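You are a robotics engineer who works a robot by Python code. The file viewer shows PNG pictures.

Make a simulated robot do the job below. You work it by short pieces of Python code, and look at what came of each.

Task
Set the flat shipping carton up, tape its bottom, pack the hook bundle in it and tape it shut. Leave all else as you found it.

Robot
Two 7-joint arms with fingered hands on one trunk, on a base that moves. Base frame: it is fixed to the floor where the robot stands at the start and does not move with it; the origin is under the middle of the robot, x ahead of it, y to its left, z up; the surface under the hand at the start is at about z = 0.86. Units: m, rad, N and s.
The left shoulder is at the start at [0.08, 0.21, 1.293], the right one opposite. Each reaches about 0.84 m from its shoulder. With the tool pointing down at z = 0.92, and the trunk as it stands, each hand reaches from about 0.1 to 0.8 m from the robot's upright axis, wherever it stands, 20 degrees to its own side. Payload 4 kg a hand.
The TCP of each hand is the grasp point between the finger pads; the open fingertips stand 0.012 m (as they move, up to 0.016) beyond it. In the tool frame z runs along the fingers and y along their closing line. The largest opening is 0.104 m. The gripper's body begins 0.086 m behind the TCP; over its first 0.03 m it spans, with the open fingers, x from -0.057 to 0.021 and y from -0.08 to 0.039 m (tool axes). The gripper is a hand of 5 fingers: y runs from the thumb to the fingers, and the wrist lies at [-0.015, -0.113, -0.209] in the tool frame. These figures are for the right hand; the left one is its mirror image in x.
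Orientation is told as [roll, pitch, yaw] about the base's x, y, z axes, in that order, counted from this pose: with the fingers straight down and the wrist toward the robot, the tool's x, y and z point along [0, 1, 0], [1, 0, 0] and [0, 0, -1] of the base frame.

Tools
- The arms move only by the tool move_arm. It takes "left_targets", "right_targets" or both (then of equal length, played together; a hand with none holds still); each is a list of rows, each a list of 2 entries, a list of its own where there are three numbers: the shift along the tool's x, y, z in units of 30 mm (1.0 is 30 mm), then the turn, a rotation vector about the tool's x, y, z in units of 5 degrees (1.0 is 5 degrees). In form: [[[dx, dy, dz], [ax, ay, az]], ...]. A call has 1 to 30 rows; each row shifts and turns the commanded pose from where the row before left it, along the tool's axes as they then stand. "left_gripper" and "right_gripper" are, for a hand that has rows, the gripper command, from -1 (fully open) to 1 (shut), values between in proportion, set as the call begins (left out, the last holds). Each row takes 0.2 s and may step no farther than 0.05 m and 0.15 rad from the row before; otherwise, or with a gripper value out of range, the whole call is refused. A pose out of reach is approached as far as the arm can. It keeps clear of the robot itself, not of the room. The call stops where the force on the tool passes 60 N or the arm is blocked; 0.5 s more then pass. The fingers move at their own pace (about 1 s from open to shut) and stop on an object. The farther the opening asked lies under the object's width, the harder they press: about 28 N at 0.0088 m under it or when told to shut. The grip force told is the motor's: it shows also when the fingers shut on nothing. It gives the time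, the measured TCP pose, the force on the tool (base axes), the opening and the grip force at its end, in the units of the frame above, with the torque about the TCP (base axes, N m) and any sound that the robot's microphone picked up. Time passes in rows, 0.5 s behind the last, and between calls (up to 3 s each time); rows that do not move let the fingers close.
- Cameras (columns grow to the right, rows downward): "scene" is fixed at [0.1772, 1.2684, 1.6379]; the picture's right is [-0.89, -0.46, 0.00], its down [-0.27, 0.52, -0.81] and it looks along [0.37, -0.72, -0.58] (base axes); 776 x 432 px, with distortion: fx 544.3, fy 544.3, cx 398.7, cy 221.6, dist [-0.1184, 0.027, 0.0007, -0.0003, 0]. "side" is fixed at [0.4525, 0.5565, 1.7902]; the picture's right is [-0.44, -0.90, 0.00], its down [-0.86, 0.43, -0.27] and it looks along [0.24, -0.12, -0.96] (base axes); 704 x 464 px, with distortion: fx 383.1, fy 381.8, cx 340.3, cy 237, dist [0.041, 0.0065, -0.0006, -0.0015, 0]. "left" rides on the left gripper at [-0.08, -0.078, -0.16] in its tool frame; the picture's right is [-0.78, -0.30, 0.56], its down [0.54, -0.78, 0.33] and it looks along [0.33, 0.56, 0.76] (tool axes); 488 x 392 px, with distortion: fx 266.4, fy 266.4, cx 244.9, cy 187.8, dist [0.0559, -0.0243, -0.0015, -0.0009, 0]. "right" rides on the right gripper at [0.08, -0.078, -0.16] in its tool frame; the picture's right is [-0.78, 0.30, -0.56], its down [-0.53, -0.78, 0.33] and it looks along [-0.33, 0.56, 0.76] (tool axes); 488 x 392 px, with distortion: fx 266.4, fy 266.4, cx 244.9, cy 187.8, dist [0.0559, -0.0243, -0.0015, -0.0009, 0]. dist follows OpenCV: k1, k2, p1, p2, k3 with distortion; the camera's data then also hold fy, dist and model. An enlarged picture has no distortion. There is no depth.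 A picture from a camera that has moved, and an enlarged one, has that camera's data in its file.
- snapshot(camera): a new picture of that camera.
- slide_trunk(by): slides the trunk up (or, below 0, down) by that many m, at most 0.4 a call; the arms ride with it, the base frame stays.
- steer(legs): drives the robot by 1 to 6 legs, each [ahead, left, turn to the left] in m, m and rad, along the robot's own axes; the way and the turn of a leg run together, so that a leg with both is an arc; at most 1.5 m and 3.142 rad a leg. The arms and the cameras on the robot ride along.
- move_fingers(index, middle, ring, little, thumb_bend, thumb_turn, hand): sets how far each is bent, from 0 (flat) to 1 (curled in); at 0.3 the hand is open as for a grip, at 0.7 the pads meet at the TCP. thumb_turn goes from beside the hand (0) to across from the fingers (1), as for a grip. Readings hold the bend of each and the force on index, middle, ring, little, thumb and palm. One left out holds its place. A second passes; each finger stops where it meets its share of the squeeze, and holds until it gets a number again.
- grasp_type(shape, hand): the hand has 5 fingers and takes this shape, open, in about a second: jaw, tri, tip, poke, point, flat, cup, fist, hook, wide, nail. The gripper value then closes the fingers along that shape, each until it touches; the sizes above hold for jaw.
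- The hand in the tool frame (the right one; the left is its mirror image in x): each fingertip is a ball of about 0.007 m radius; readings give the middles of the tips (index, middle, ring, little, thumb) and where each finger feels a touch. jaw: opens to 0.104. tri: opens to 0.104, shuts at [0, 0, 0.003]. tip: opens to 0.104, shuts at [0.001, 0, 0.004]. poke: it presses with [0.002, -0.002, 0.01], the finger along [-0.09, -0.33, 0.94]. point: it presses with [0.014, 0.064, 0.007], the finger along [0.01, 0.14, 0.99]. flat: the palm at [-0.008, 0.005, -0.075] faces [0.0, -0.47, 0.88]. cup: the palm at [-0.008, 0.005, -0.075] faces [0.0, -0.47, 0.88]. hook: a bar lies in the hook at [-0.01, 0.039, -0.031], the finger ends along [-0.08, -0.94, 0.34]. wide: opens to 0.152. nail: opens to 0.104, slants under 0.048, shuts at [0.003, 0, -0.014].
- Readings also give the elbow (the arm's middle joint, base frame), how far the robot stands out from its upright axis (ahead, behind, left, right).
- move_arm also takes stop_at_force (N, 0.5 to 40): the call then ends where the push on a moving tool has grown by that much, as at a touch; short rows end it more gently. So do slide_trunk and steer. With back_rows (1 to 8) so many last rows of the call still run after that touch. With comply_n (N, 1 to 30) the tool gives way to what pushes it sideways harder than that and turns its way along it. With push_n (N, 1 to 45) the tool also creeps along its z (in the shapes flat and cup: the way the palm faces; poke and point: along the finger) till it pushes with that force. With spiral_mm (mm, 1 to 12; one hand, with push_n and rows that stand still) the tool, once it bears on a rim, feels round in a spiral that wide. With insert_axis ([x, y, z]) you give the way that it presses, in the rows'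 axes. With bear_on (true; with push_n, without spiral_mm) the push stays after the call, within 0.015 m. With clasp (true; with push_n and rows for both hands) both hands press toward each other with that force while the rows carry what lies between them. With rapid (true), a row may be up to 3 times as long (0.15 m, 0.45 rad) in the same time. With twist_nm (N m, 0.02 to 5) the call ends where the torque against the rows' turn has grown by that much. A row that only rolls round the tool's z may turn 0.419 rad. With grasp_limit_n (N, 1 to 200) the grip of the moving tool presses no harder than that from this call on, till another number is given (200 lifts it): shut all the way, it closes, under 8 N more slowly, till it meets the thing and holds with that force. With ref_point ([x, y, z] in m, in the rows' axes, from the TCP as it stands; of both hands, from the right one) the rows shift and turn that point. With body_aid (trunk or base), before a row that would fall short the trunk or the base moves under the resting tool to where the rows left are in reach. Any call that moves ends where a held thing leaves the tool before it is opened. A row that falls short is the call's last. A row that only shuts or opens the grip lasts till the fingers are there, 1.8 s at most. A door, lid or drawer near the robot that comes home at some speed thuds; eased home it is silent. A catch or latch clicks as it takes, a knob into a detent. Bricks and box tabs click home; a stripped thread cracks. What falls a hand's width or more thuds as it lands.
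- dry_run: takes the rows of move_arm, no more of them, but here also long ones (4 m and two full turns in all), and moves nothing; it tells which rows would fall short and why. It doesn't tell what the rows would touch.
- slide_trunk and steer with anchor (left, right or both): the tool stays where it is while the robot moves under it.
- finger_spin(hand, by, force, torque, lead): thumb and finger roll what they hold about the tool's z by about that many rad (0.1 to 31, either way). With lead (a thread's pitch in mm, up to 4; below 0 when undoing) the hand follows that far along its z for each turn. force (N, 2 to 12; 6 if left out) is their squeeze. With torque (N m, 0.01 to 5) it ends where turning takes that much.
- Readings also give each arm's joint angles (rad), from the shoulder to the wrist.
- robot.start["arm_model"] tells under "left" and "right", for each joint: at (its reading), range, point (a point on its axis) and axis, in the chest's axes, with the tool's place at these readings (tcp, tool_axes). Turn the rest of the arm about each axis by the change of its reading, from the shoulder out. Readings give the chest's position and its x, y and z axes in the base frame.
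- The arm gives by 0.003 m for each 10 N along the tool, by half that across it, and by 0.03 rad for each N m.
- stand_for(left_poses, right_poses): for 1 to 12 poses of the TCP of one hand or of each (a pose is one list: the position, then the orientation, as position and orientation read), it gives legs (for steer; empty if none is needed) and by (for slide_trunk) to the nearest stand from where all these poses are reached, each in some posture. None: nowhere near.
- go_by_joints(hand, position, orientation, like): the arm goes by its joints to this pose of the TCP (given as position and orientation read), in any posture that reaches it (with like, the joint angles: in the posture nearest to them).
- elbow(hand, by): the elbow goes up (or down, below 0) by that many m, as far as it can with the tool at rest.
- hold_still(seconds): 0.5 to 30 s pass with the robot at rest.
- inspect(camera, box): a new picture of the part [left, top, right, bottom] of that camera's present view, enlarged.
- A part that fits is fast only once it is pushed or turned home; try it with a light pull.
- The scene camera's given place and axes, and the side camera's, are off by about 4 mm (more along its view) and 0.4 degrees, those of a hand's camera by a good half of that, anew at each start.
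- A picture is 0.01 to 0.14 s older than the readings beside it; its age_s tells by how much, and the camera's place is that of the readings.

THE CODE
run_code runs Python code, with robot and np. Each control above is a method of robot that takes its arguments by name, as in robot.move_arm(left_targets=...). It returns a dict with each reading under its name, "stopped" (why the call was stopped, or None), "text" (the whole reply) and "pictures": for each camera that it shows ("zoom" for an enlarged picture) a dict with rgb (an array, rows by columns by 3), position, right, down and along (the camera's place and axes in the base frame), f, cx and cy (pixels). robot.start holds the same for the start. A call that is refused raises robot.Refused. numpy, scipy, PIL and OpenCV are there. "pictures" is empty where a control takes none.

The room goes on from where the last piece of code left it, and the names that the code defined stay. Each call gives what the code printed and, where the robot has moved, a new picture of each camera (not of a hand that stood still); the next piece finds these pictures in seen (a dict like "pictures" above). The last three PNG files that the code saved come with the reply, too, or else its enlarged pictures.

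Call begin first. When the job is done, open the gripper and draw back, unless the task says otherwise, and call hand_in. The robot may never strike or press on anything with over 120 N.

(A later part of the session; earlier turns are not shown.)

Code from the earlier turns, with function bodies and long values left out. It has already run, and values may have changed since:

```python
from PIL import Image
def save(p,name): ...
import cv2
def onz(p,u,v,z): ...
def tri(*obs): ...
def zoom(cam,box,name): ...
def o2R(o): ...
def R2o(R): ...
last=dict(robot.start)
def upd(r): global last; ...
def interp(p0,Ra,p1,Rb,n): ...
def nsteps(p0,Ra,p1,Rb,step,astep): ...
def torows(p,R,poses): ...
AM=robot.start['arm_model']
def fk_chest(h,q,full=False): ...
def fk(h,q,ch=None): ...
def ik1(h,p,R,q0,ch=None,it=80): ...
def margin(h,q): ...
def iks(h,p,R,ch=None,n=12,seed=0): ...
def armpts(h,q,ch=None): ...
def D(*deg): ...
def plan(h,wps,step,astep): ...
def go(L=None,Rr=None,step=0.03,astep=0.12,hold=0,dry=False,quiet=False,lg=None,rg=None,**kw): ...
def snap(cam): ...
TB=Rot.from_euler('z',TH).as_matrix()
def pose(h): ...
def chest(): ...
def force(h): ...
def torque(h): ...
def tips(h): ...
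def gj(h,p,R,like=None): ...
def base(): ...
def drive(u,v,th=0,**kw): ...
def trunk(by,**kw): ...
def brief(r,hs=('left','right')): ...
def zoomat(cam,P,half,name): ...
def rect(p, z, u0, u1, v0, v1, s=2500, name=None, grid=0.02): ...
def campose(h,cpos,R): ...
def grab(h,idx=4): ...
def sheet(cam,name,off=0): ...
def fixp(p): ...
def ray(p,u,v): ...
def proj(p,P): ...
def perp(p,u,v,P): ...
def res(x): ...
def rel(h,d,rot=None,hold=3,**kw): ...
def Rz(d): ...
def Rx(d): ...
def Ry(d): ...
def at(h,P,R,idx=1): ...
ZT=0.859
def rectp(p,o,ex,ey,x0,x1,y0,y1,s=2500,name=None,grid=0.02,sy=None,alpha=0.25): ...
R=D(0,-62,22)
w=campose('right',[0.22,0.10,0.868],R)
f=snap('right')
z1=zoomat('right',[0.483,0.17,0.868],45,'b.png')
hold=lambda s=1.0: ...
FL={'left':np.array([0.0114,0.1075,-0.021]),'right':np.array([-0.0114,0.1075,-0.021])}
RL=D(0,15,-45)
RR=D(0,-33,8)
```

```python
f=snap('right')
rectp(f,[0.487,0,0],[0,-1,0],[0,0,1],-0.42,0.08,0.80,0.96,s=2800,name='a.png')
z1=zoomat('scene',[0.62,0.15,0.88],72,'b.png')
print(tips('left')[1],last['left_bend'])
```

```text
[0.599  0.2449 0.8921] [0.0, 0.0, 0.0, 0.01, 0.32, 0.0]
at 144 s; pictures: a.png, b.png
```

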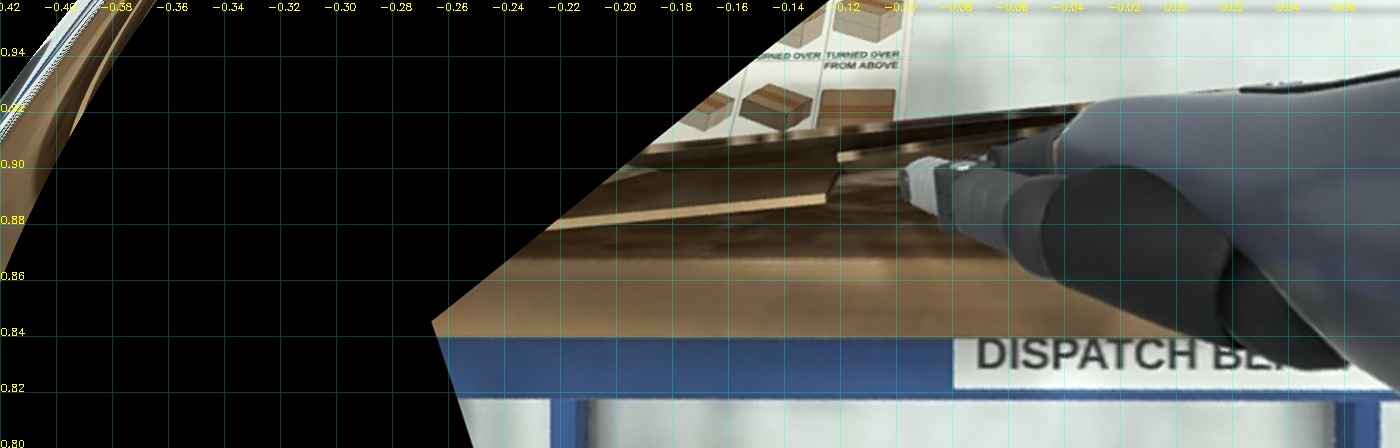

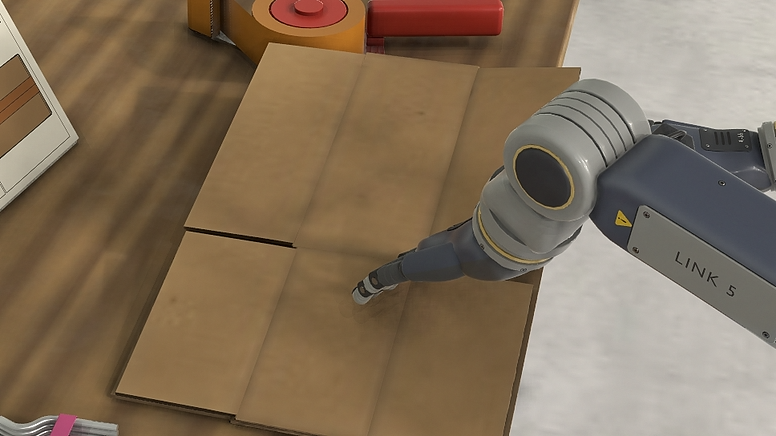

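```python
go(Rr=[at('right',[0.506,0.05,0.865],RR,FL['right']),at('right',[0.503,0.05,0.84],RR,FL['right']),at('right',[0.44,0.05,0.84],RR,FL['right'])],step=0.01);brief({},('left',))
rel('left',[0,0,0.04])
R=D(0,-55,22); w=campose('right',[0.22,0.10,0.868],R)
upd(robot.grasp_type(shape='jaw',hand='right'))
go(Rr=w,hold=1)
f=snap('right')
rectp(f,[0.483,0,0],[0,-1,0],[0,0,1],-0.42,0.08,0.80,0.94,s=2800,name='a.png')
z1=zoomat('right',[0.483,0.17,0.868],45,'b.png')
rectp(z1,[0.483,0,0],[0,-1,0],[0,0,1],-0.24,-0.10,0.84,0.90,s=8000,name='b.png',grid=0.01)
```

```text
R p [0.3632 0.0522 0.7679] o [ -1.  -34.    9.1] F [-0.5 -0.2  0.5] T [ 0.    0.02 -0.01] w 0.0 g 0.0 ff [0.0, 0.1, 0.1, 0.0, 0.1, 0.0]
  !! off right 0.0053 0.025
L p [0.5075 0.3143 0.8818] o [  0.5  12.4 -44.9] F [-3.7  2.8 12.1] T [-0.75 -0.96  0.04] w 0.0 g 0.1 ff [0.0, 11.9, 0.0, 0.0, 0.0, 0.1]
L p [0.5072 0.3142 0.9148] o [  0.   15.  -45.2] F [ 0.2 -0.5 -0.7] T [0.   0.   0.01] w 0.0 g 0.1 ff [0.1, 0.0, 0.0, 0.0, 0.1, 0.0]
  !! off left 0.007 0.045
R p [0.4115 0.0919 0.841 ] o [  0.2 -54.9  21.7] F [ 0.3 -0.8  0. ] T [-0.   -0.02 -0.03] w 0.0989 g 0.0 ff [0.1, 0.0, 0.1, 0.1, 0.1, 0.0]
at 153 s; pictures: scene, right, left, side, a.png, b.png
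```

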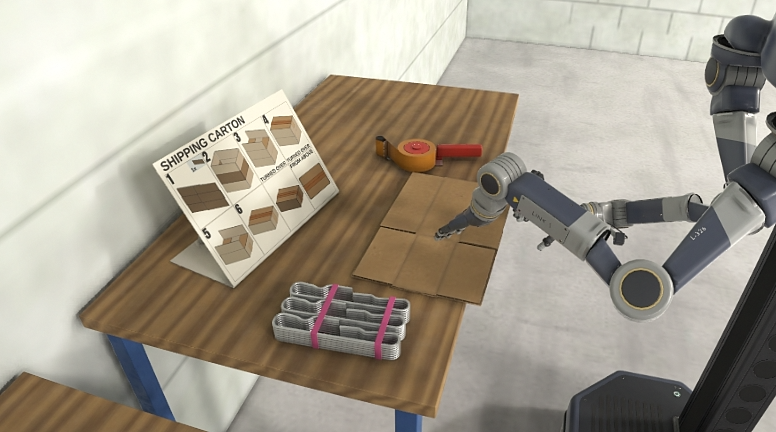

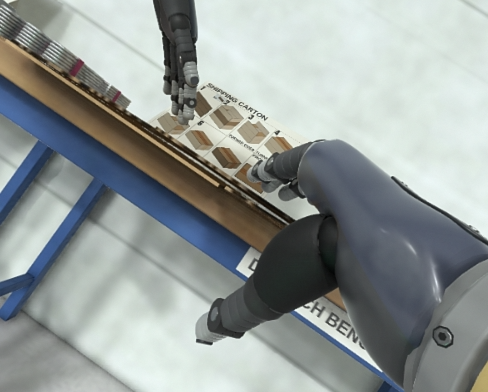

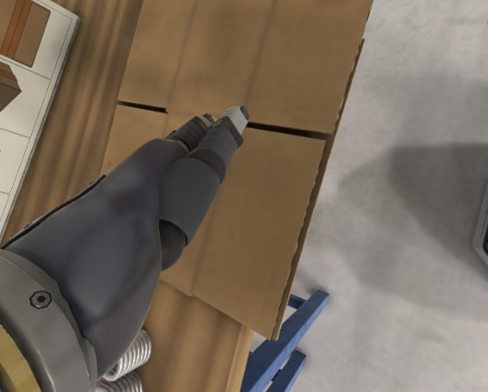

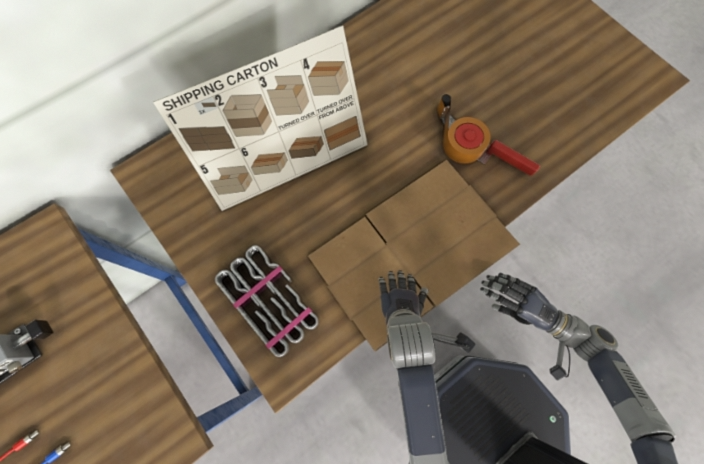

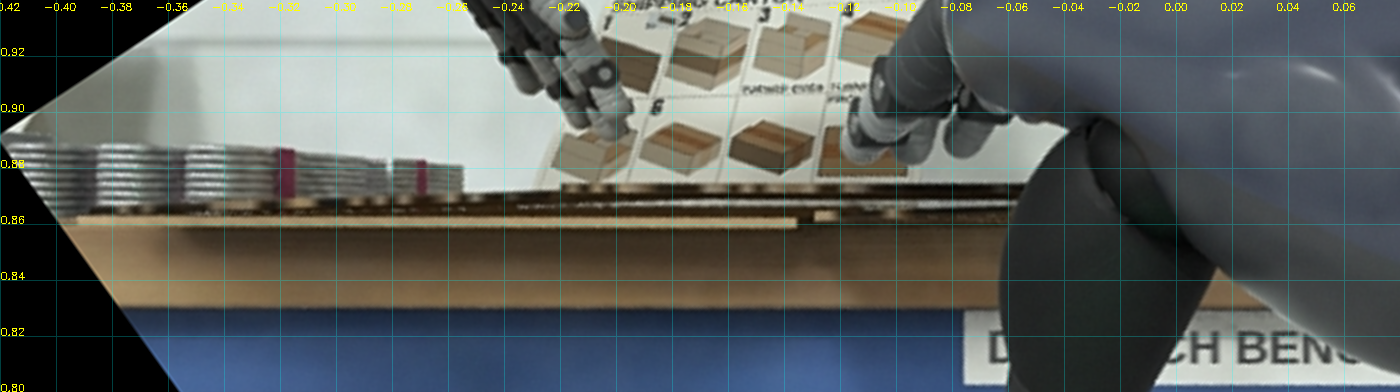

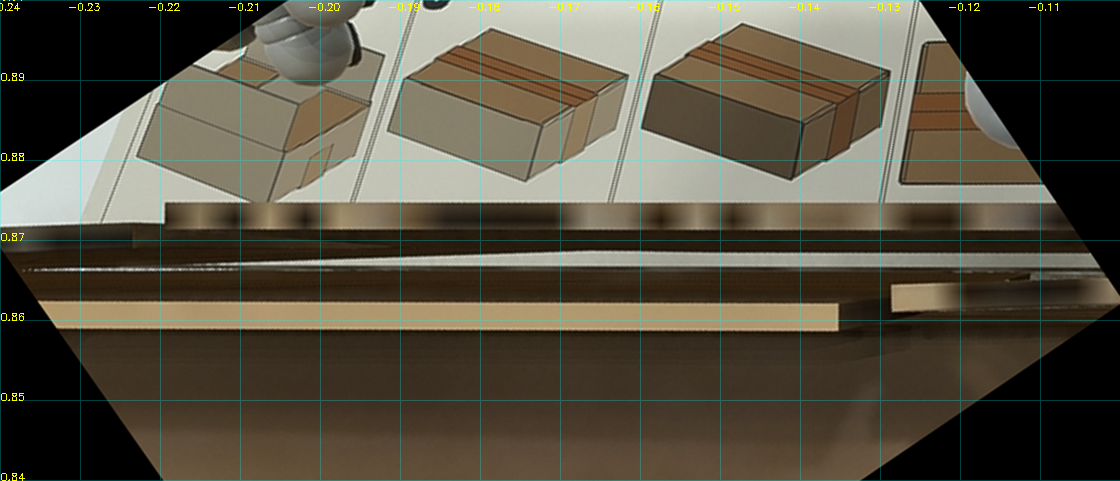

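```python
go(L=([0.36,0.42,0.97],D(0,0,-35)),Rr=[([0.38,-0.02,0.98],D(0,-20,15)),([0.45,-0.05,1.02],D(0,0,15))],quiet=True)
print(last['right_joint angles'],TB.T@last['right_elbow'])
upd(robot.elbow(hand='right',by=0.06));print(last['right_joint angles'],TB.T@last['right_elbow'])
drive(0.05,0.18,0)
upd(robot.move_fingers(index=0.3,middle=0.3,ring=0.3,little=0.3,thumb_turn=0,thumb_bend=0.7,hand='right'));print(last['right_fingertips'])
f=snap('side');rect(f,0.872,0.42,0.92,-0.2,0.6,s=1200,name='a.png',grid=0.05)
RR=D(0,0,12)
go(Rr=at('right',[0.783,0.175,0.92],RR),dry=True)
go(L=at('left',[0.455,0.18,0.867],D(0,-18,-25),FL['left']),dry=True)
```

```text
!! off right 0.0858 0.348
[1.585, -0.349, -1.14, 2.262, 0.38, -1.393, -0.785] [0.016  0.0781 0.972 ]
[1.852, -0.663, -1.216, 2.264, 0.265, -1.501, -1.108] [0.0645 0.1576 1.0221]
base [0.0489 0.1813 0.002 ] None
[[0.005, 0.0587, 0.0034], [-0.011, 0.0605, 0.0044], [-0.0277, 0.0604, 0.0001], [-0.043, 0.0577, -0.019], [0.0388, -0.0103, -0.0023]]
every row is in reach
right fingertips at the last pose, as now bent (base frame): [[0.725, 0.341, 0.922], [0.733, 0.326, 0.921], [0.74, 0.31, 0.925], [0.743, 0.295, 0.944], [0.649, 0.343, 0.927]]
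every row is in reach
left fingertips at the last pose, as now bent (base frame): [[0.394, 0.246, 0.867], [0.411, 0.266, 0.865], [0.407, 0.288, 0.867], [0.387, 0.317, 0.872], [0.345, 0.228, 0.876]]
at 159 s; pictures: scene, right, left, side, a.png
```

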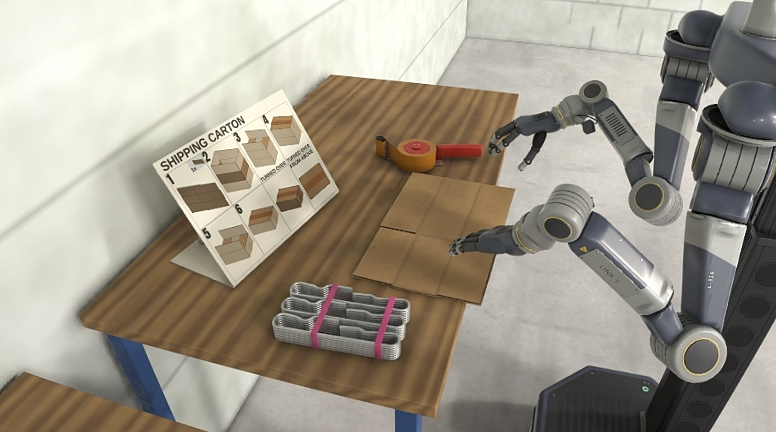

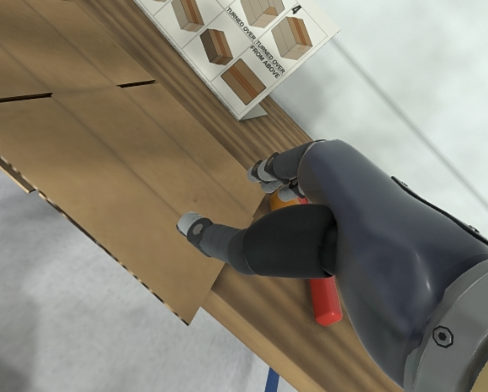

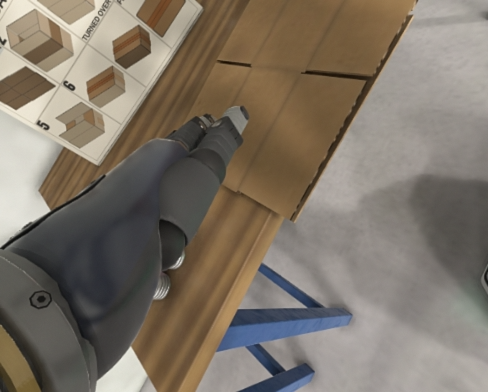

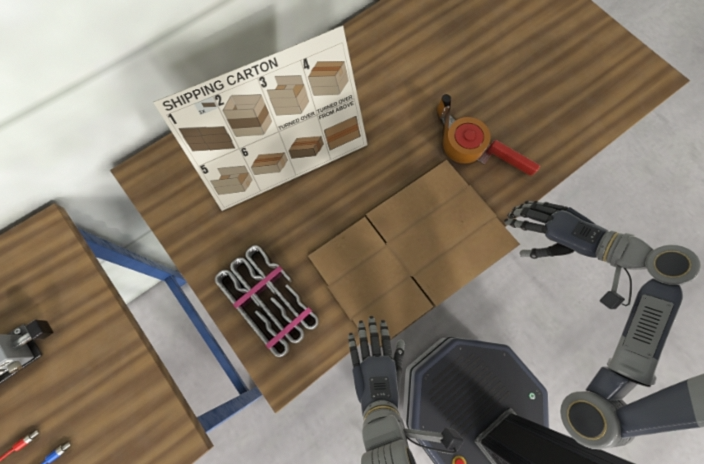

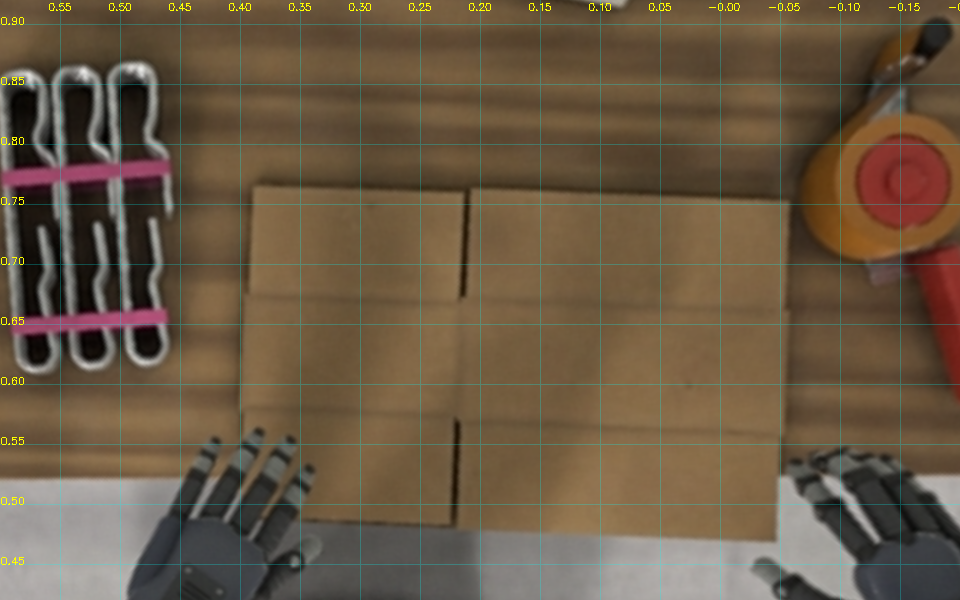

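```python
def _rod(a,t):
    K=np.array([[0,-a[2],a[1]],[a[2],0,-a[0]],[-a[1],a[0],0]]); return np.eye(3)+np.sin(t)*K+(1-np.cos(t))*K@K
_AX={h:[np.array(a)/np.linalg.norm(a) for a in AM[h]['axis']] for h in AM}; _PT={h:np.array(AM[h]['point']) for h in AM}
def fk_chest(h,q,full=False):
    m=AM[h]; R=np.eye(3); t=np.zeros(3); pts=[];axs=[]
    for i in range(7):
        a=_AX[h][i];p=_PT[h][i]; pts.append(R@p+t);axs.append(R@a)
        Q=_rod(a,q[i]-m['at'][i]); t=R@(p-Q@p)+t; R=R@Q
    P=R@np.array(m['tcp'])+t; T=R@np.array(m['tool_axes']).T
    return (P,T,np.array(pts),np.array(axs)) if full else (P,T)
def pcost(h,q,ch=None):
    rg=np.array(AM[h]['range']); m=np.minimum(q-rg[:,0],rg[:,1]-q)
    e=fk_chest(h,q,True)[2][3]; s=1 if h=='left' else -1
    return np.sum(np.maximum(0,0.5-m)**2)*6+30*max(0,0.30-s*e[1])**2*3+0.05*np.sum(q[[2,4,6]]**2)
def family(h,p,R,ch=None,n=25):
    sol=iks(h,p,R,ch,n=n); return sorted(sol,key=lambda q:pcost(h,q))
def show(h,p,R,ch=None,k=4,n=25):
    sol=family(h,p,R,ch,n)
    for q in sol[:k]: print(q.round(2),'cost %.2f'%pcost(h,q),'elbow',armpts(h,q,ch)[3].round(2),'wrist',armpts(h,q,ch)[5].round(2))
    if not sol: print('no solution')
    return sol
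sol=show('right',[0.55,-0.05,1.02],D(0,0,15))
gj('right',[0.55,-0.05,1.02],D(0,0,15),like=sol[0])
upd(robot.grasp_type(shape='flat',hand='right'))
upd(robot.move_fingers(index=0.3,middle=0.3,ring=0.3,little=0.3,hand='right'));print(last['right_fingertips'],last['right_bend'])
show('left',*at('left',[0.455,0.18,0.867],D(0,-18,-25),FL['left']));print(last['left_joint angles'])
```

```text
[ 1.05  0.98 -1.17  1.87  0.87 -1.44  0.27] cost 0.11 elbow [ 0.23 -0.25  1.08] wrist [ 0.44 -0.09  1.23]
[ 0.84  0.74 -0.82  1.87  0.66 -1.64  0.06] cost 0.17 elbow [ 0.25 -0.18  1.02] wrist [ 0.44 -0.09  1.23]
[ 0.69  0.65 -0.62  1.87  0.56 -1.71 -0.04] cost 0.29 elbow [ 0.25 -0.14  1.  ] wrist [ 0.44 -0.09  1.23]
[ 0.69  0.65 -0.61  1.87  0.55 -1.71 -0.04] cost 0.29 elbow [ 0.25 -0.14  1.  ] wrist [ 0.44 -0.09  1.23]
R p [ 0.5499 -0.0498  1.0183] o [ 0.3 -0.1 15. ] F [0.2 0.8 0.7] T [ 0.01 -0.01 -0.04] w 0.1009 g 0.0 ff [0.0, 0.0, 0.0, 0.1, 0.0, 0.0]
  q [1.035, 0.932, -1.127, 1.883, 0.84, -1.477, 0.243] elbow [ 0.2358 -0.2397  1.0686]
[[0.0071, 0.0726, -0.0038], [-0.0106, 0.0619, 0.004], [-0.0271, 0.0594, 0.0007], [-0.0469, 0.0562, -0.0189], [0.0413, 0.0565, -0.047]] [0.19, 0.28, 0.3, 0.3, 0.33, 0.11]
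[-0.21 -0.59 -0.31  1.95 -0.3  -0.43  0.15] cost 0.21 elbow [-0.05  0.44  1.01] wrist [0.21 0.3  0.98]
[-0.13 -0.61 -0.34  1.95 -0.22 -0.41  0.03] cost 0.34 elbow [-0.06  0.42  1.02] wrist [0.21 0.3  0.98]
[-1.02 -0.54  0.09  1.95  2.48  0.64 -2.23] cost 0.63 elbow [0.04 0.54 1.01] wrist [0.21 0.3  0.98]
[-0.83 -0.54 -0.01  1.95  2.52  0.58 -2.37] cost 0.74 elbow [0.01 0.52 1.01] wrist [0.21 0.3  0.98]
[1.363, 0.525, -1.136, 2.066, 0.899, -1.627, -0.396]
at 165 s; pictures: scene, right, side
```

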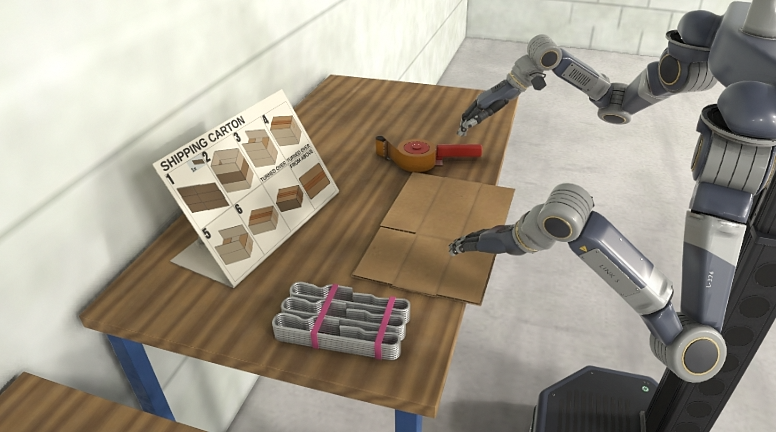

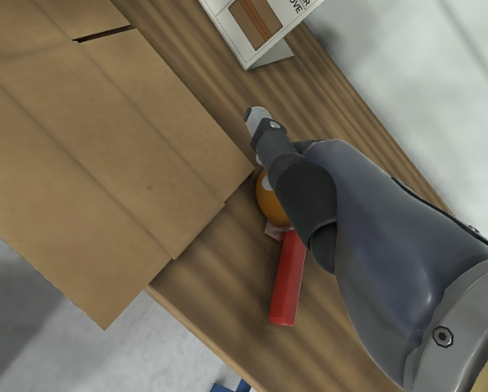

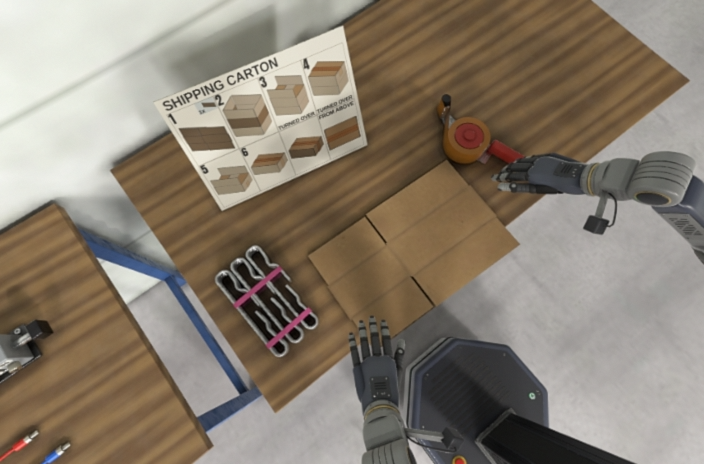

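```python
RL=D(0,-18,-25);RR=D(0,0,12)
go(L=[at('left',[0.43,0.30,0.95],RL,FL['left']),at('left',[0.45,0.17,0.867],RL,FL['left'])],quiet=True)
print(last['left_joint angles'],TB.T@last['left_elbow'])
print(last['right_fingertips'])
go(Rr=[at('right',[0.776,0.17,0.93],RR),at('right',[0.776,0.17,0.88],RR)],hold=1)
go(Rr=at('right',[0.776,0.17,0.8685],RR),step=0.004,hold=2);print(tips('right'))
go(L=at('left',[0.466,0.17,0.867],RL,FL['left']),hold=2);print(tips('left'))
z1=zoomat('left',[0.48,0.18,0.868],60,'a.png')
```

```text
[0.363, -0.777, -0.515, 1.944, 0.302, -0.396, -0.812] [-0.0823  0.3222  1.0503]
[[0.0057, 0.0591, 0.003], [-0.011, 0.0604, 0.004], [-0.0281, 0.0596, -0.0003], [-0.0476, 0.0562, -0.0182], [0.0413, 0.0565, -0.047]]
R p [0.7153 0.1688 0.8844] o [-0.5  0.2 12. ] F [ 0.   0.  -0.6] T [-0.01  0.    0.  ] w 0.0458 g 0.0 ff [0.1, 0.0, 0.0, 0.1, 0.1, 0.1]
R p [0.7139 0.1686 0.8721] o [ 0.2  0.3 12. ] F [ 0.5 -0.   0.5] T [ 0.03  0.04 -0.02] w 0.0458 g 0.1 ff [0.0, 0.1, 0.0, 0.0, 0.1, 0.1]
[[0.7705 0.1865 0.8688]
 [0.7733 0.1712 0.8693]
 [0.7781 0.1536 0.872 ]
 [0.7789 0.1337 0.8899]
 [0.7608 0.2207 0.9189]]
L p [0.3763 0.1985 0.8144] o [  0.  -18.2 -25.1] F [ 0.4 -0.1 -0.1] T [-0.03  0.02 -0.01] w 0.0 g 0.0 ff [0.0, 0.0, 0.0, 0.0, 0.1, 0.0]
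[[0.4468 0.1518 0.8681]
 [0.4665 0.1682 0.8655]
 [0.4674 0.1909 0.8676]
 [0.4542 0.2231 0.8719]
 [0.3948 0.1441 0.8775]]
at 176 s; pictures: scene, right, left, side, a.png
```

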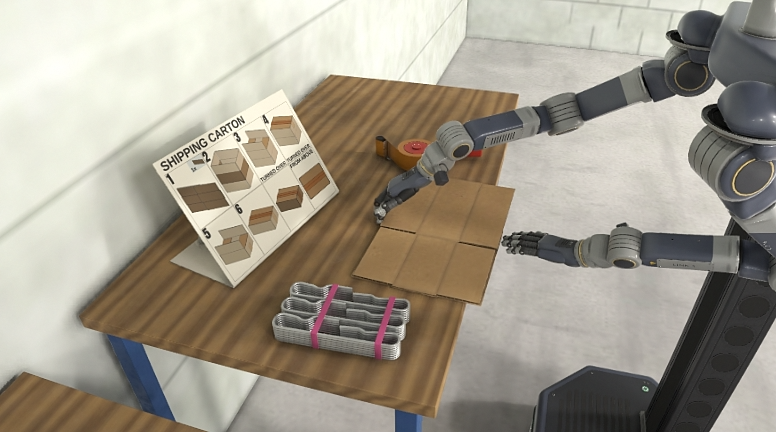

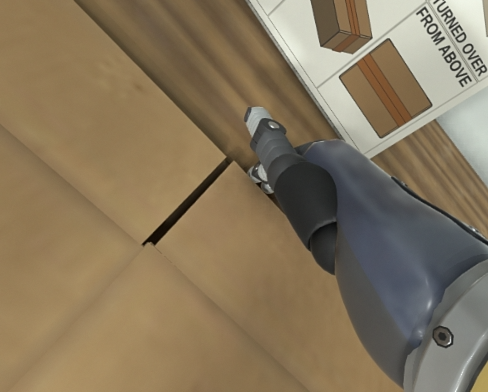

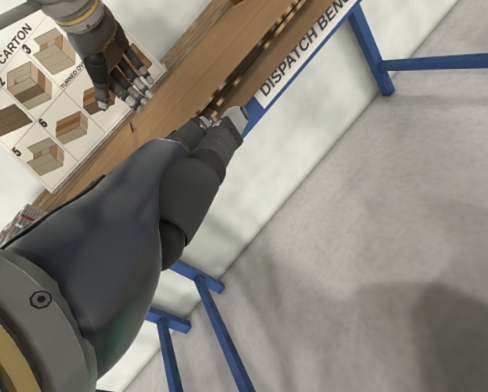

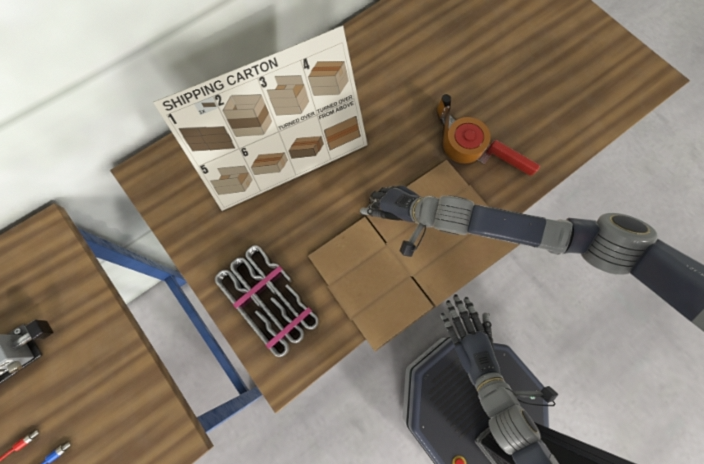

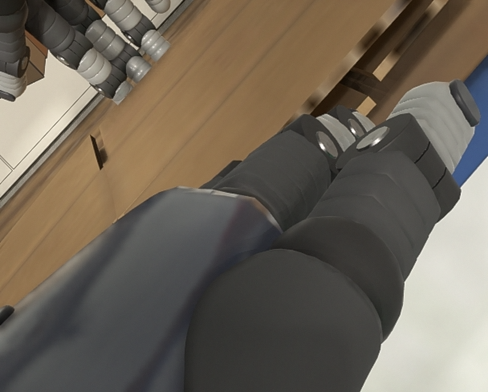

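```python
go(L=at('left',[0.505,0.17,0.866],RL,FL['left']),step=0.003,stop_at_force=10);brief({},('right',));print(tips('left'))
z1=zoomat('scene',[0.48,0.18,0.868],36,'a.png')
```

```text
L p [0.4113 0.1983 0.8148] o [  0.5 -18.3 -25.3] F [-5.1 -1.1  1.5] T [-0.02 -0.47 -0.11] w 0.0 g 0.1 ff [0.0, 4.8, 0.1, 2.3, 0.0, 0.0]
R p [0.7159 0.1681 0.8747] o [ 0.2 -0.2 11.9] F [ 4.5 -0.1  1.2] T [ 0.01 -0.1  -0.07] w 0.0463 g 2.3 ff [4.5, 0.1, 0.0, 0.1, 0.1, 0.0]
[[0.4816 0.1512 0.8685]
 [0.5021 0.1675 0.8675]
 [0.5028 0.1935 0.8692]
 [0.4891 0.2216 0.8713]
 [0.4295 0.1434 0.8777]]
at 180 s; pictures: scene, left, side, a.png
```

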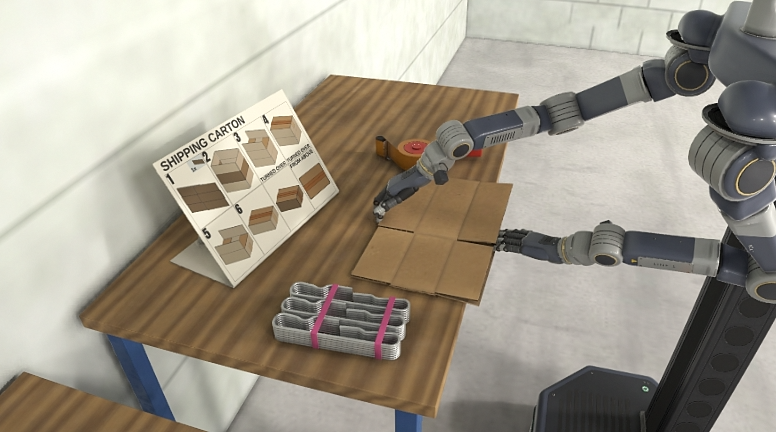

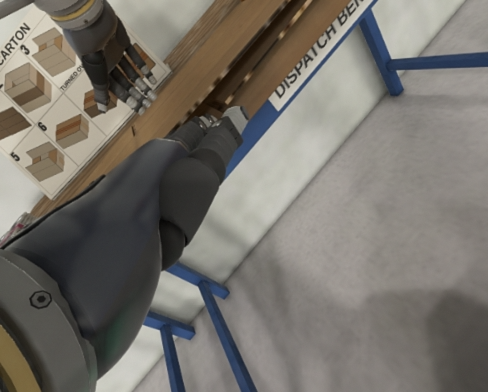

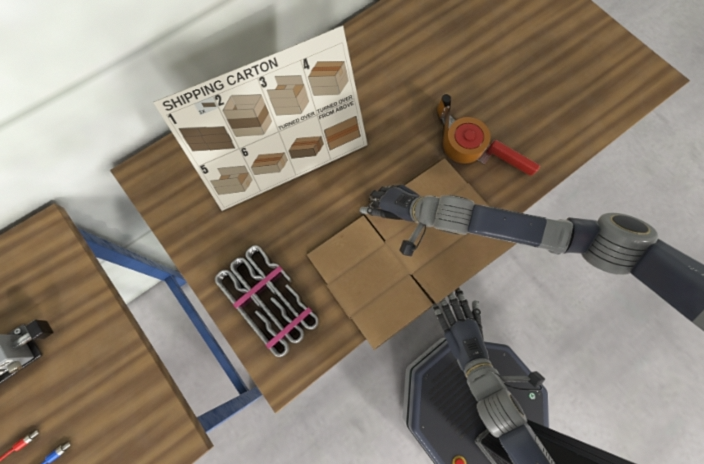

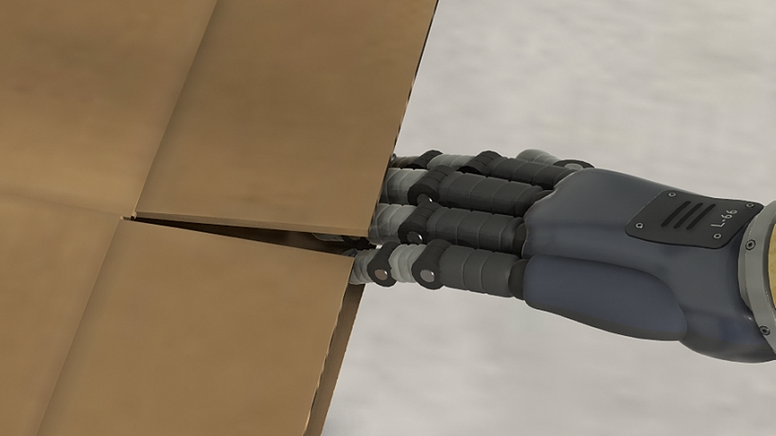

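```python
RL=D(0,-18,-20)
go(L=at('left',[0.503,0.165,0.869],RL,FL['left']),step=0.003,astep=0.02,hold=2);brief({},('right',));print(tips('left'))
go(L=at('left',[0.545,0.165,0.869],RL,FL['left']),step=0.003,stop_at_force=10);brief({},('right',));print(tips('left'))
z1=zoomat('scene',[0.52,0.18,0.868],36,'a.png')
```

```text
L p [0.4097 0.1871 0.8161] o [ -0.4 -18.  -19.7] F [-2.6 -1.2  2.3] T [-0.07 -0.35 -0.04] w 0.0 g 0.2 ff [0.0, 6.4, 0.0, 0.5, 0.0, 0.0]
R p [0.7155 0.1683 0.8736] o [ 0.2 -0.1 12. ] F [2.4 0.3 2.8] T [ 0.04 -0.07 -0.06] w 0.0469 g 1.3 ff [2.6, 0.0, 0.1, 0.1, 0.1, 0.1]
[[0.4846 0.1474 0.8695]
 [0.5026 0.1649 0.8671]
 [0.5012 0.189  0.8691]
 [0.4852 0.2183 0.8732]
 [0.4335 0.1349 0.8793]]
L p [0.4492 0.1863 0.8163] o [  0.2 -18.9 -19.8] F [-7.2  0.9  3.9] T [-0.22 -1.07 -0.03] w 0.0 g 0.1 ff [0.1, 9.7, 1.3, 1.8, 0.1, 0.1]
R p [0.7166 0.1679 0.8764] o [ 0.3 -0.7 11.8] F [5.6 0.5 4. ] T [ 0.04 -0.15 -0.05] w 0.0472 g 3.1 ff [6.5, 0.0, 0.0, 0.0, 0.1, 0.1]
[[0.5232 0.1464 0.8708]
 [0.5399 0.1634 0.8692]
 [0.5398 0.188  0.8709]
 [0.5241 0.2181 0.8755]
 [0.4719 0.1338 0.8797]]
at 185 s; pictures: scene, left, side, a.png
```

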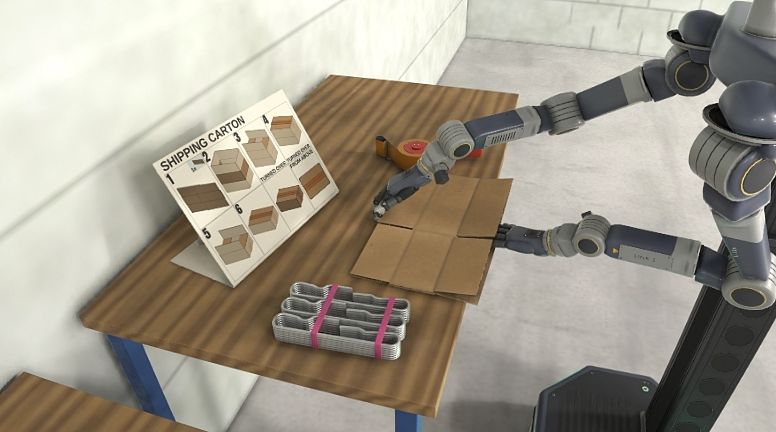

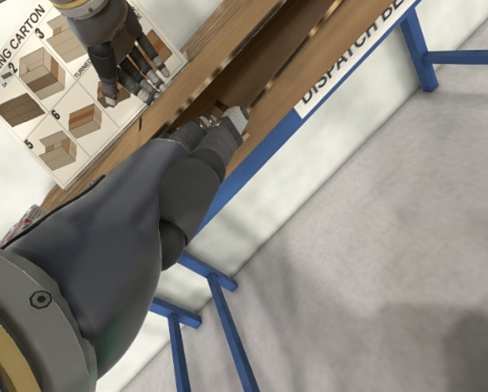

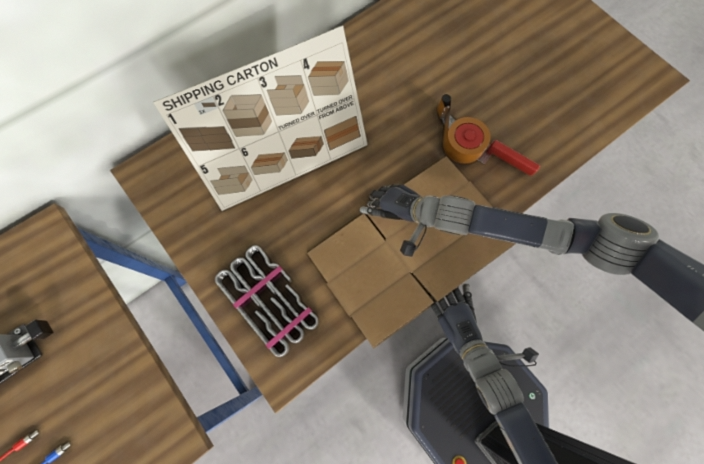

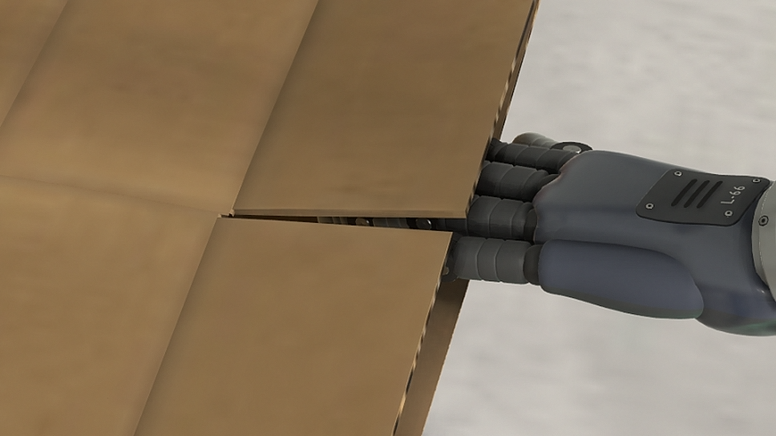

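```python
go(L=at('left',[0.588,0.19,0.869],RL,FL['left']),step=0.003,stop_at_force=8);brief({},('right',));print(tips('left'))
z1=zoomat('scene',[0.55,0.18,0.868],60,'a.png')
```

```text
L p [0.4954 0.2119 0.8151] o [  0.5 -19.2 -20.3] F [-7.  -1.1  4. ] T [-0.33 -1.37 -0.13] w 0.0 g 0.1 ff [1.4, 6.8, 1.5, 2.4, 0.1, 4.5]
R p [0.72   0.1671 0.8769] o [ 0.3 -1.  11.6] F [ 9.6 -0.5  5. ] T [ 0.08 -0.22 -0.17] w 0.0464 g 6.2 ff [11.8, 0.0, 0.0, 0.0, 0.1, 0.1]
[[0.569  0.1717 0.8705]
 [0.5868 0.1898 0.8682]
 [0.5866 0.2128 0.8689]
 [0.5696 0.2432 0.8726]
 [0.5174 0.159  0.8785]]
at 189 s; pictures: scene, right, left, side, a.png
```

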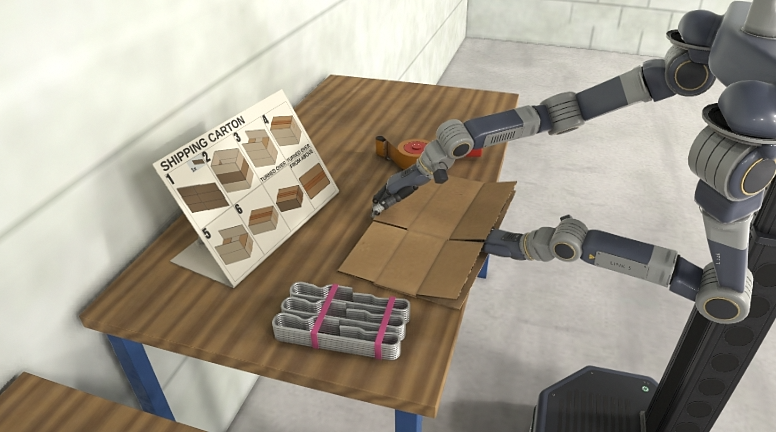

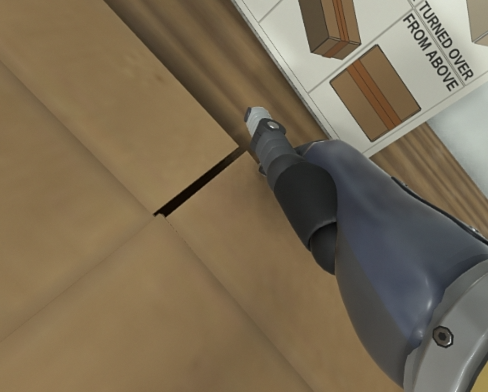

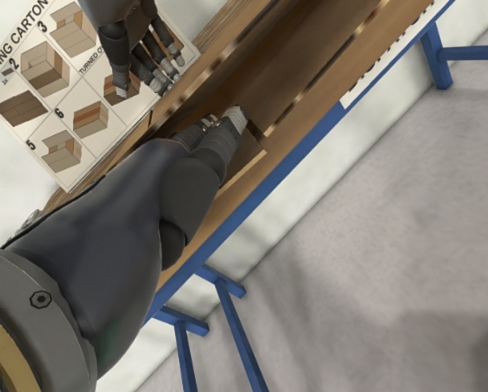

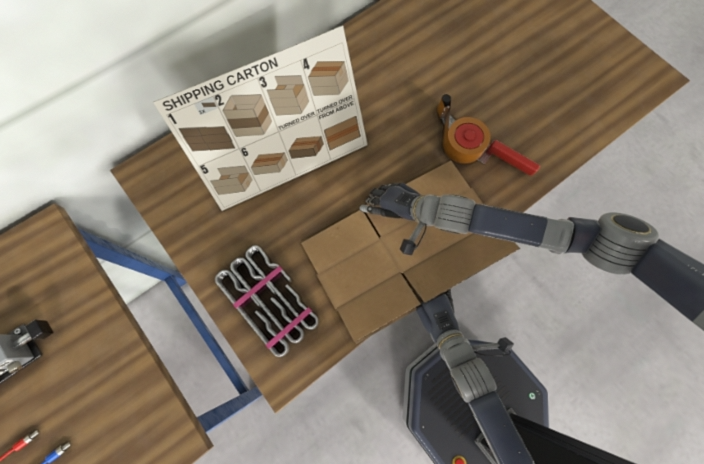

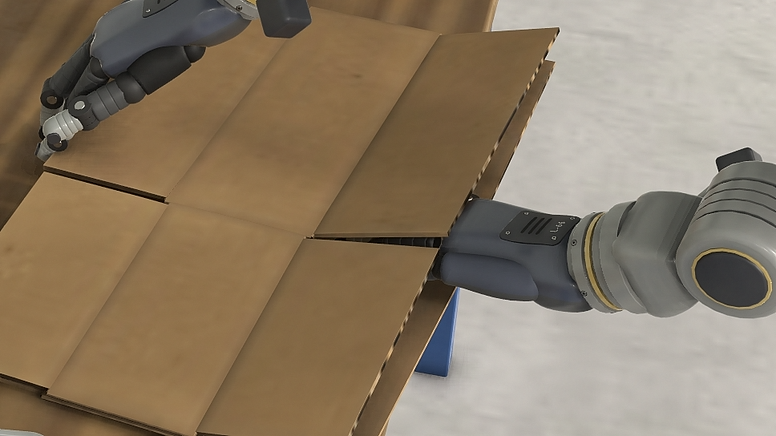

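```python
rel('left',[-0.006,0,0],hold=2)
pr,_=pose('right')
go(Rr=[(pr+[0.015,0,0.0],None),(pr+[0.015,0,0.08],None),([0.55,-0.20,1.02],D(0,0,20))]);brief({},('left',))
z1=zoomat('scene',[0.62,0.17,0.88],85,'a.png');z2=zoomat('side',[0.62,0.17,0.88],85,'b.png')
```

```text
L p [0.4917 0.2137 0.8148] o [  0.  -18.2 -20. ] F [-2.1 -0.9  2.5] T [-0.37 -0.89  0.01] w 0.0 g 0.0 ff [2.5, 6.1, 1.2, 3.0, 0.1, 4.0]
R p [ 0.55   -0.1984  1.0188] o [-0.1  1.1 20.2] F [ 0.6 -1.1  0.6] T [-0.01  0.    0.02] w 0.0482 g 0.1 ff [0.1, 0.0, 0.0, 0.0, 0.0, 0.0]
L p [0.4918 0.2141 0.8153] o [  0.3 -17.8 -19.8] F [-0.3  0.6  5.8] T [-0.18 -0.66  0.04] w 0.0958 g 0.1 ff [1.4, 5.1, 0.1, 0.1, 0.0, 1.4]
at 195 s; pictures: scene, right, left, side, a.png, b.png
```

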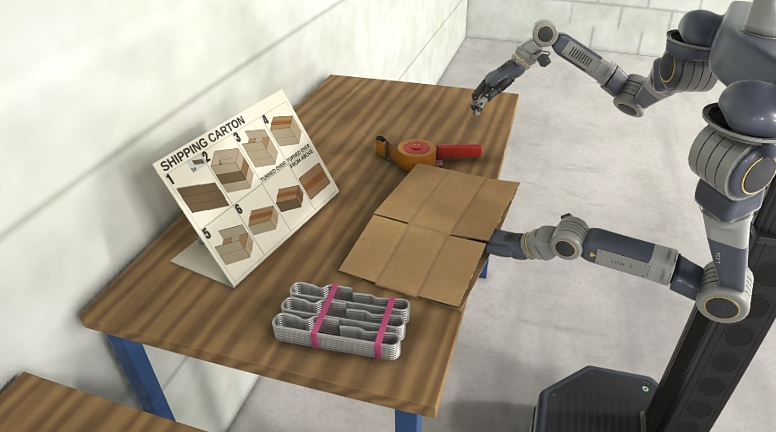

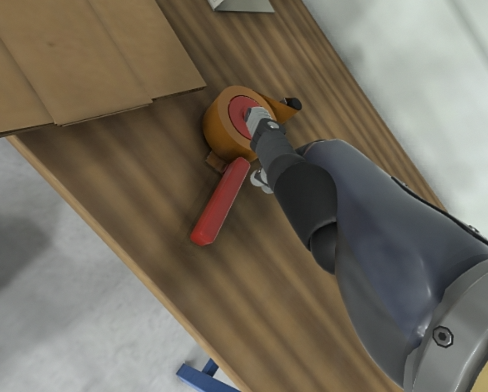

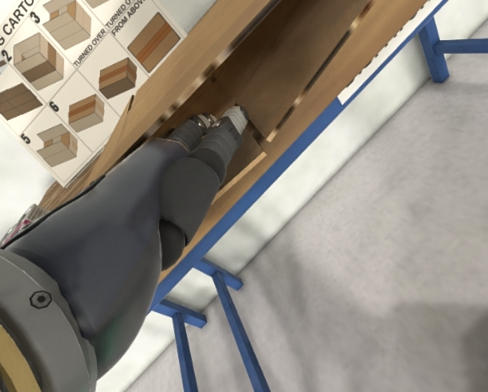

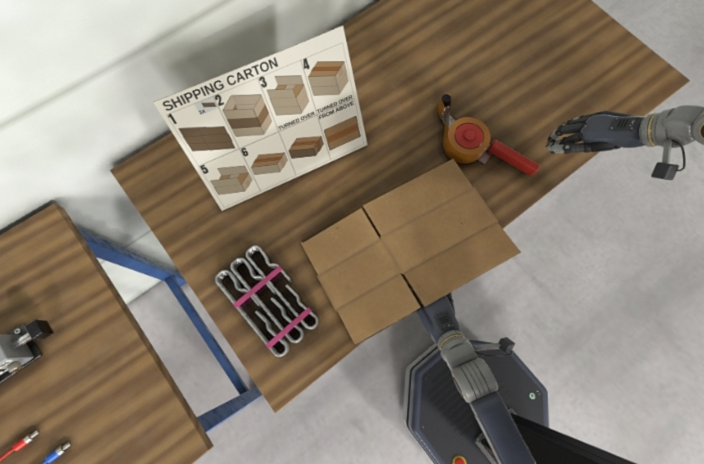

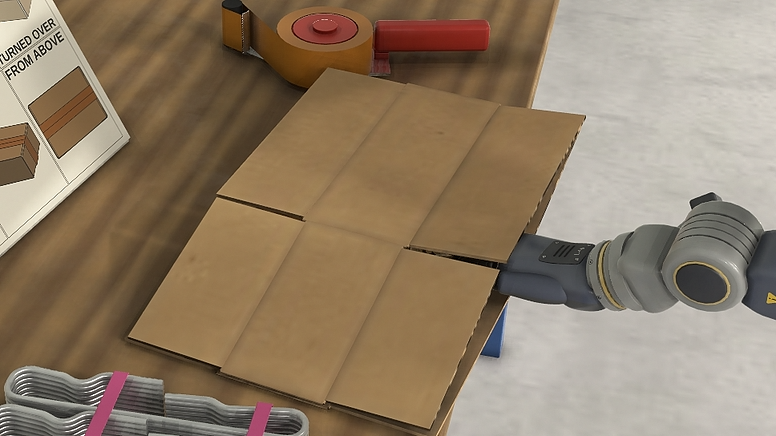

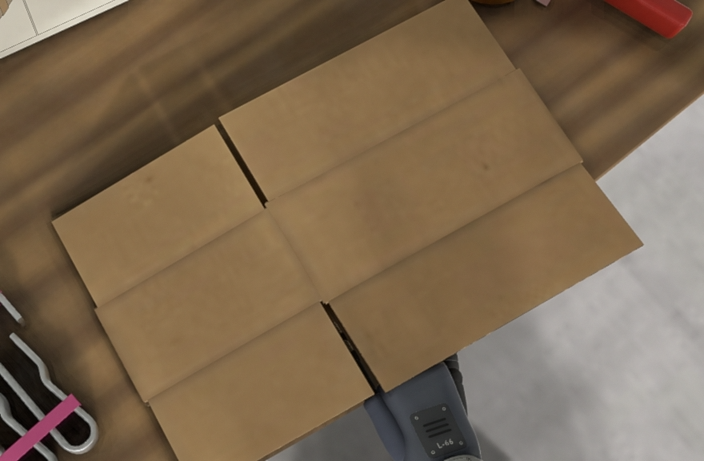

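```python
for k,a,b in [('Cw',(406,83),(520,68)),('Cr',(500,104),(583,161)),('Dw',(305,220),(266,207)),('Dr',(408,248),(326,301)),('Aw',(219,371),(95,309)),('Ar',(327,402),(146,403)),('CDflapC',(586,115),(643,244)),('CDflapD',(505,261),(385,391)),('Dwo',(217,195),(219,119)),('Awo',(128,338),(52,221))]:
    print(k,tri((z1,*a),(z2,*b)))
print(tips('left'))
```

```text
Cw (array([ 0.646 , -0.044 ,  0.9054]), [0.0012, 0.0012])
Cr (array([ 0.544 , -0.0267,  0.9067]), [0.0004, 0.0004])
Dw (array([0.6844, 0.2271, 0.9058]), [0.0001, 0.0001])
Dr (array([0.5866, 0.2384, 0.9026]), [0.0005, 0.0005])
Aw (array([0.7109, 0.3999, 0.864 ]), [0.0004, 0.0004])
Ar (array([0.6149, 0.4142, 0.8673]), [0.0006, 0.0006])
CDflapC (array([ 0.4565, -0.0089,  0.9189]), [0.0004, 0.0004])
CDflapD (array([0.4983, 0.2519, 0.917 ]), [0.0003, 0.0003])
Dwo (array([0.7757, 0.2077, 0.9029]), [0.0, 0.0])
Awo (array([0.8003, 0.3823, 0.8644]), [0.0005, 0.0005])
[[0.5675 0.1748 0.8691]
 [0.5842 0.1924 0.8666]
 [0.584  0.2158 0.8701]
 [0.5683 0.2449 0.8739]
 [0.5157 0.1611 0.8779]]
at 195 s; pictures: none, as the robot has not moved
```

```python
def unit(v): v=np.array(v,float); return v/np.linalg.norm(v)
FT=np.array([[1,0,0],[0,0.883,0.47],[0,-0.47,0.883]]).T; FT/=np.linalg.norm(FT,axis=0)
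def flatR(f,n):
    f=unit(f); n=unit(np.array(n,float)-f*(f@np.array(n,float))); return np.stack([np.cross(f,n),f,n],1)@FT.T
Z=np.array([0,0,1.])
el=unit([0.1475,0.989,0]);eu=np.cross(el,Z);Br=np.array([0.575,0.144,ZT])
def lever(th,du=0.035,r=0.145,off=0.0085,tilt=10):
    t=np.radians(th); w=-el*np.cos(t)+Z*np.sin(t); n=el*np.sin(t)+Z*np.cos(t)
    f=eu*np.cos(np.radians(tilt))+n*np.sin(np.radians(tilt))
    return at('right',Br+eu*du+w*r-n*off,flatR(f,n),FL['right'])
w0=lever(12,du=-0.13,off=0.012,tilt=4)
sol=show('right',*w0,n=40)
for th in(12,50,90,120): print(th);show('right',*lever(th),k=2)
```

```text
[-0.56 -0.49 -0.2   1.25  0.6   1.51  2.34] cost 0.29 elbow [-0.01 -0.12  1.  ] wrist [0.15 0.05 0.8 ]
[-0.67 -0.48 -0.17  1.25  0.68  1.54  2.3 ] cost 0.29 elbow [ 0.01 -0.13  1.  ] wrist [0.15 0.05 0.8 ]
[-0.85 -0.47 -0.13  1.25  0.79  1.6   2.24] cost 0.33 elbow [ 0.03 -0.15  0.99] wrist [0.15 0.05 0.8 ]
[-0.39 -0.51 -0.23  1.25  0.48  1.47  2.41] cost 0.35 elbow [-0.02 -0.1   1.  ] wrist [0.15 0.05 0.8 ]
12
[ 1.07  0.38 -2.16  0.92 -2.05 -1.58 -0.76] cost 0.56 elbow [ 0.17 -0.14  0.98] wrist [0.32 0.02 0.77]
[-1.41 -0.14  0.92  0.92  0.48  1.37  2.59] cost 0.59 elbow [ 0.1  -0.08  0.96] wrist [0.32 0.02 0.77]
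50
[-1.23 -0.4   0.66  1.51  0.5   0.77  1.93] cost 0.22 elbow [ 0.07 -0.15  0.98] wrist [ 0.32 -0.    0.89]
[-1.04 -0.35  0.57  1.51  0.32  0.74  2.05] cost 0.23 elbow [ 0.06 -0.13  0.98] wrist [ 0.32 -0.    0.89]
90
[-0.65 -0.21  0.19  1.83  0.01 -0.06  1.6 ] cost 0.30 elbow [ 0.06 -0.07  0.96] wrist [0.33 0.06 1.  ]
[-0.49 -0.2   0.06  1.83  0.43 -0.07  1.15] cost 0.32 elbow [ 0.06 -0.07  0.96] wrist [0.33 0.06 1.  ]
120
[-0.47  0.03 -0.22  1.78 -0.51 -0.6   1.66] cost 0.73 elbow [ 0.12 -0.04  0.95] wrist [0.34 0.15 1.04]
[-1.23  0.03  0.56  1.78 -0.5  -0.59  1.62] cost 0.82 elbow [ 0.11 -0.03  0.95] wrist [0.34 0.15 1.04]
at 195 s; pictures: none, as the robot has not moved
```

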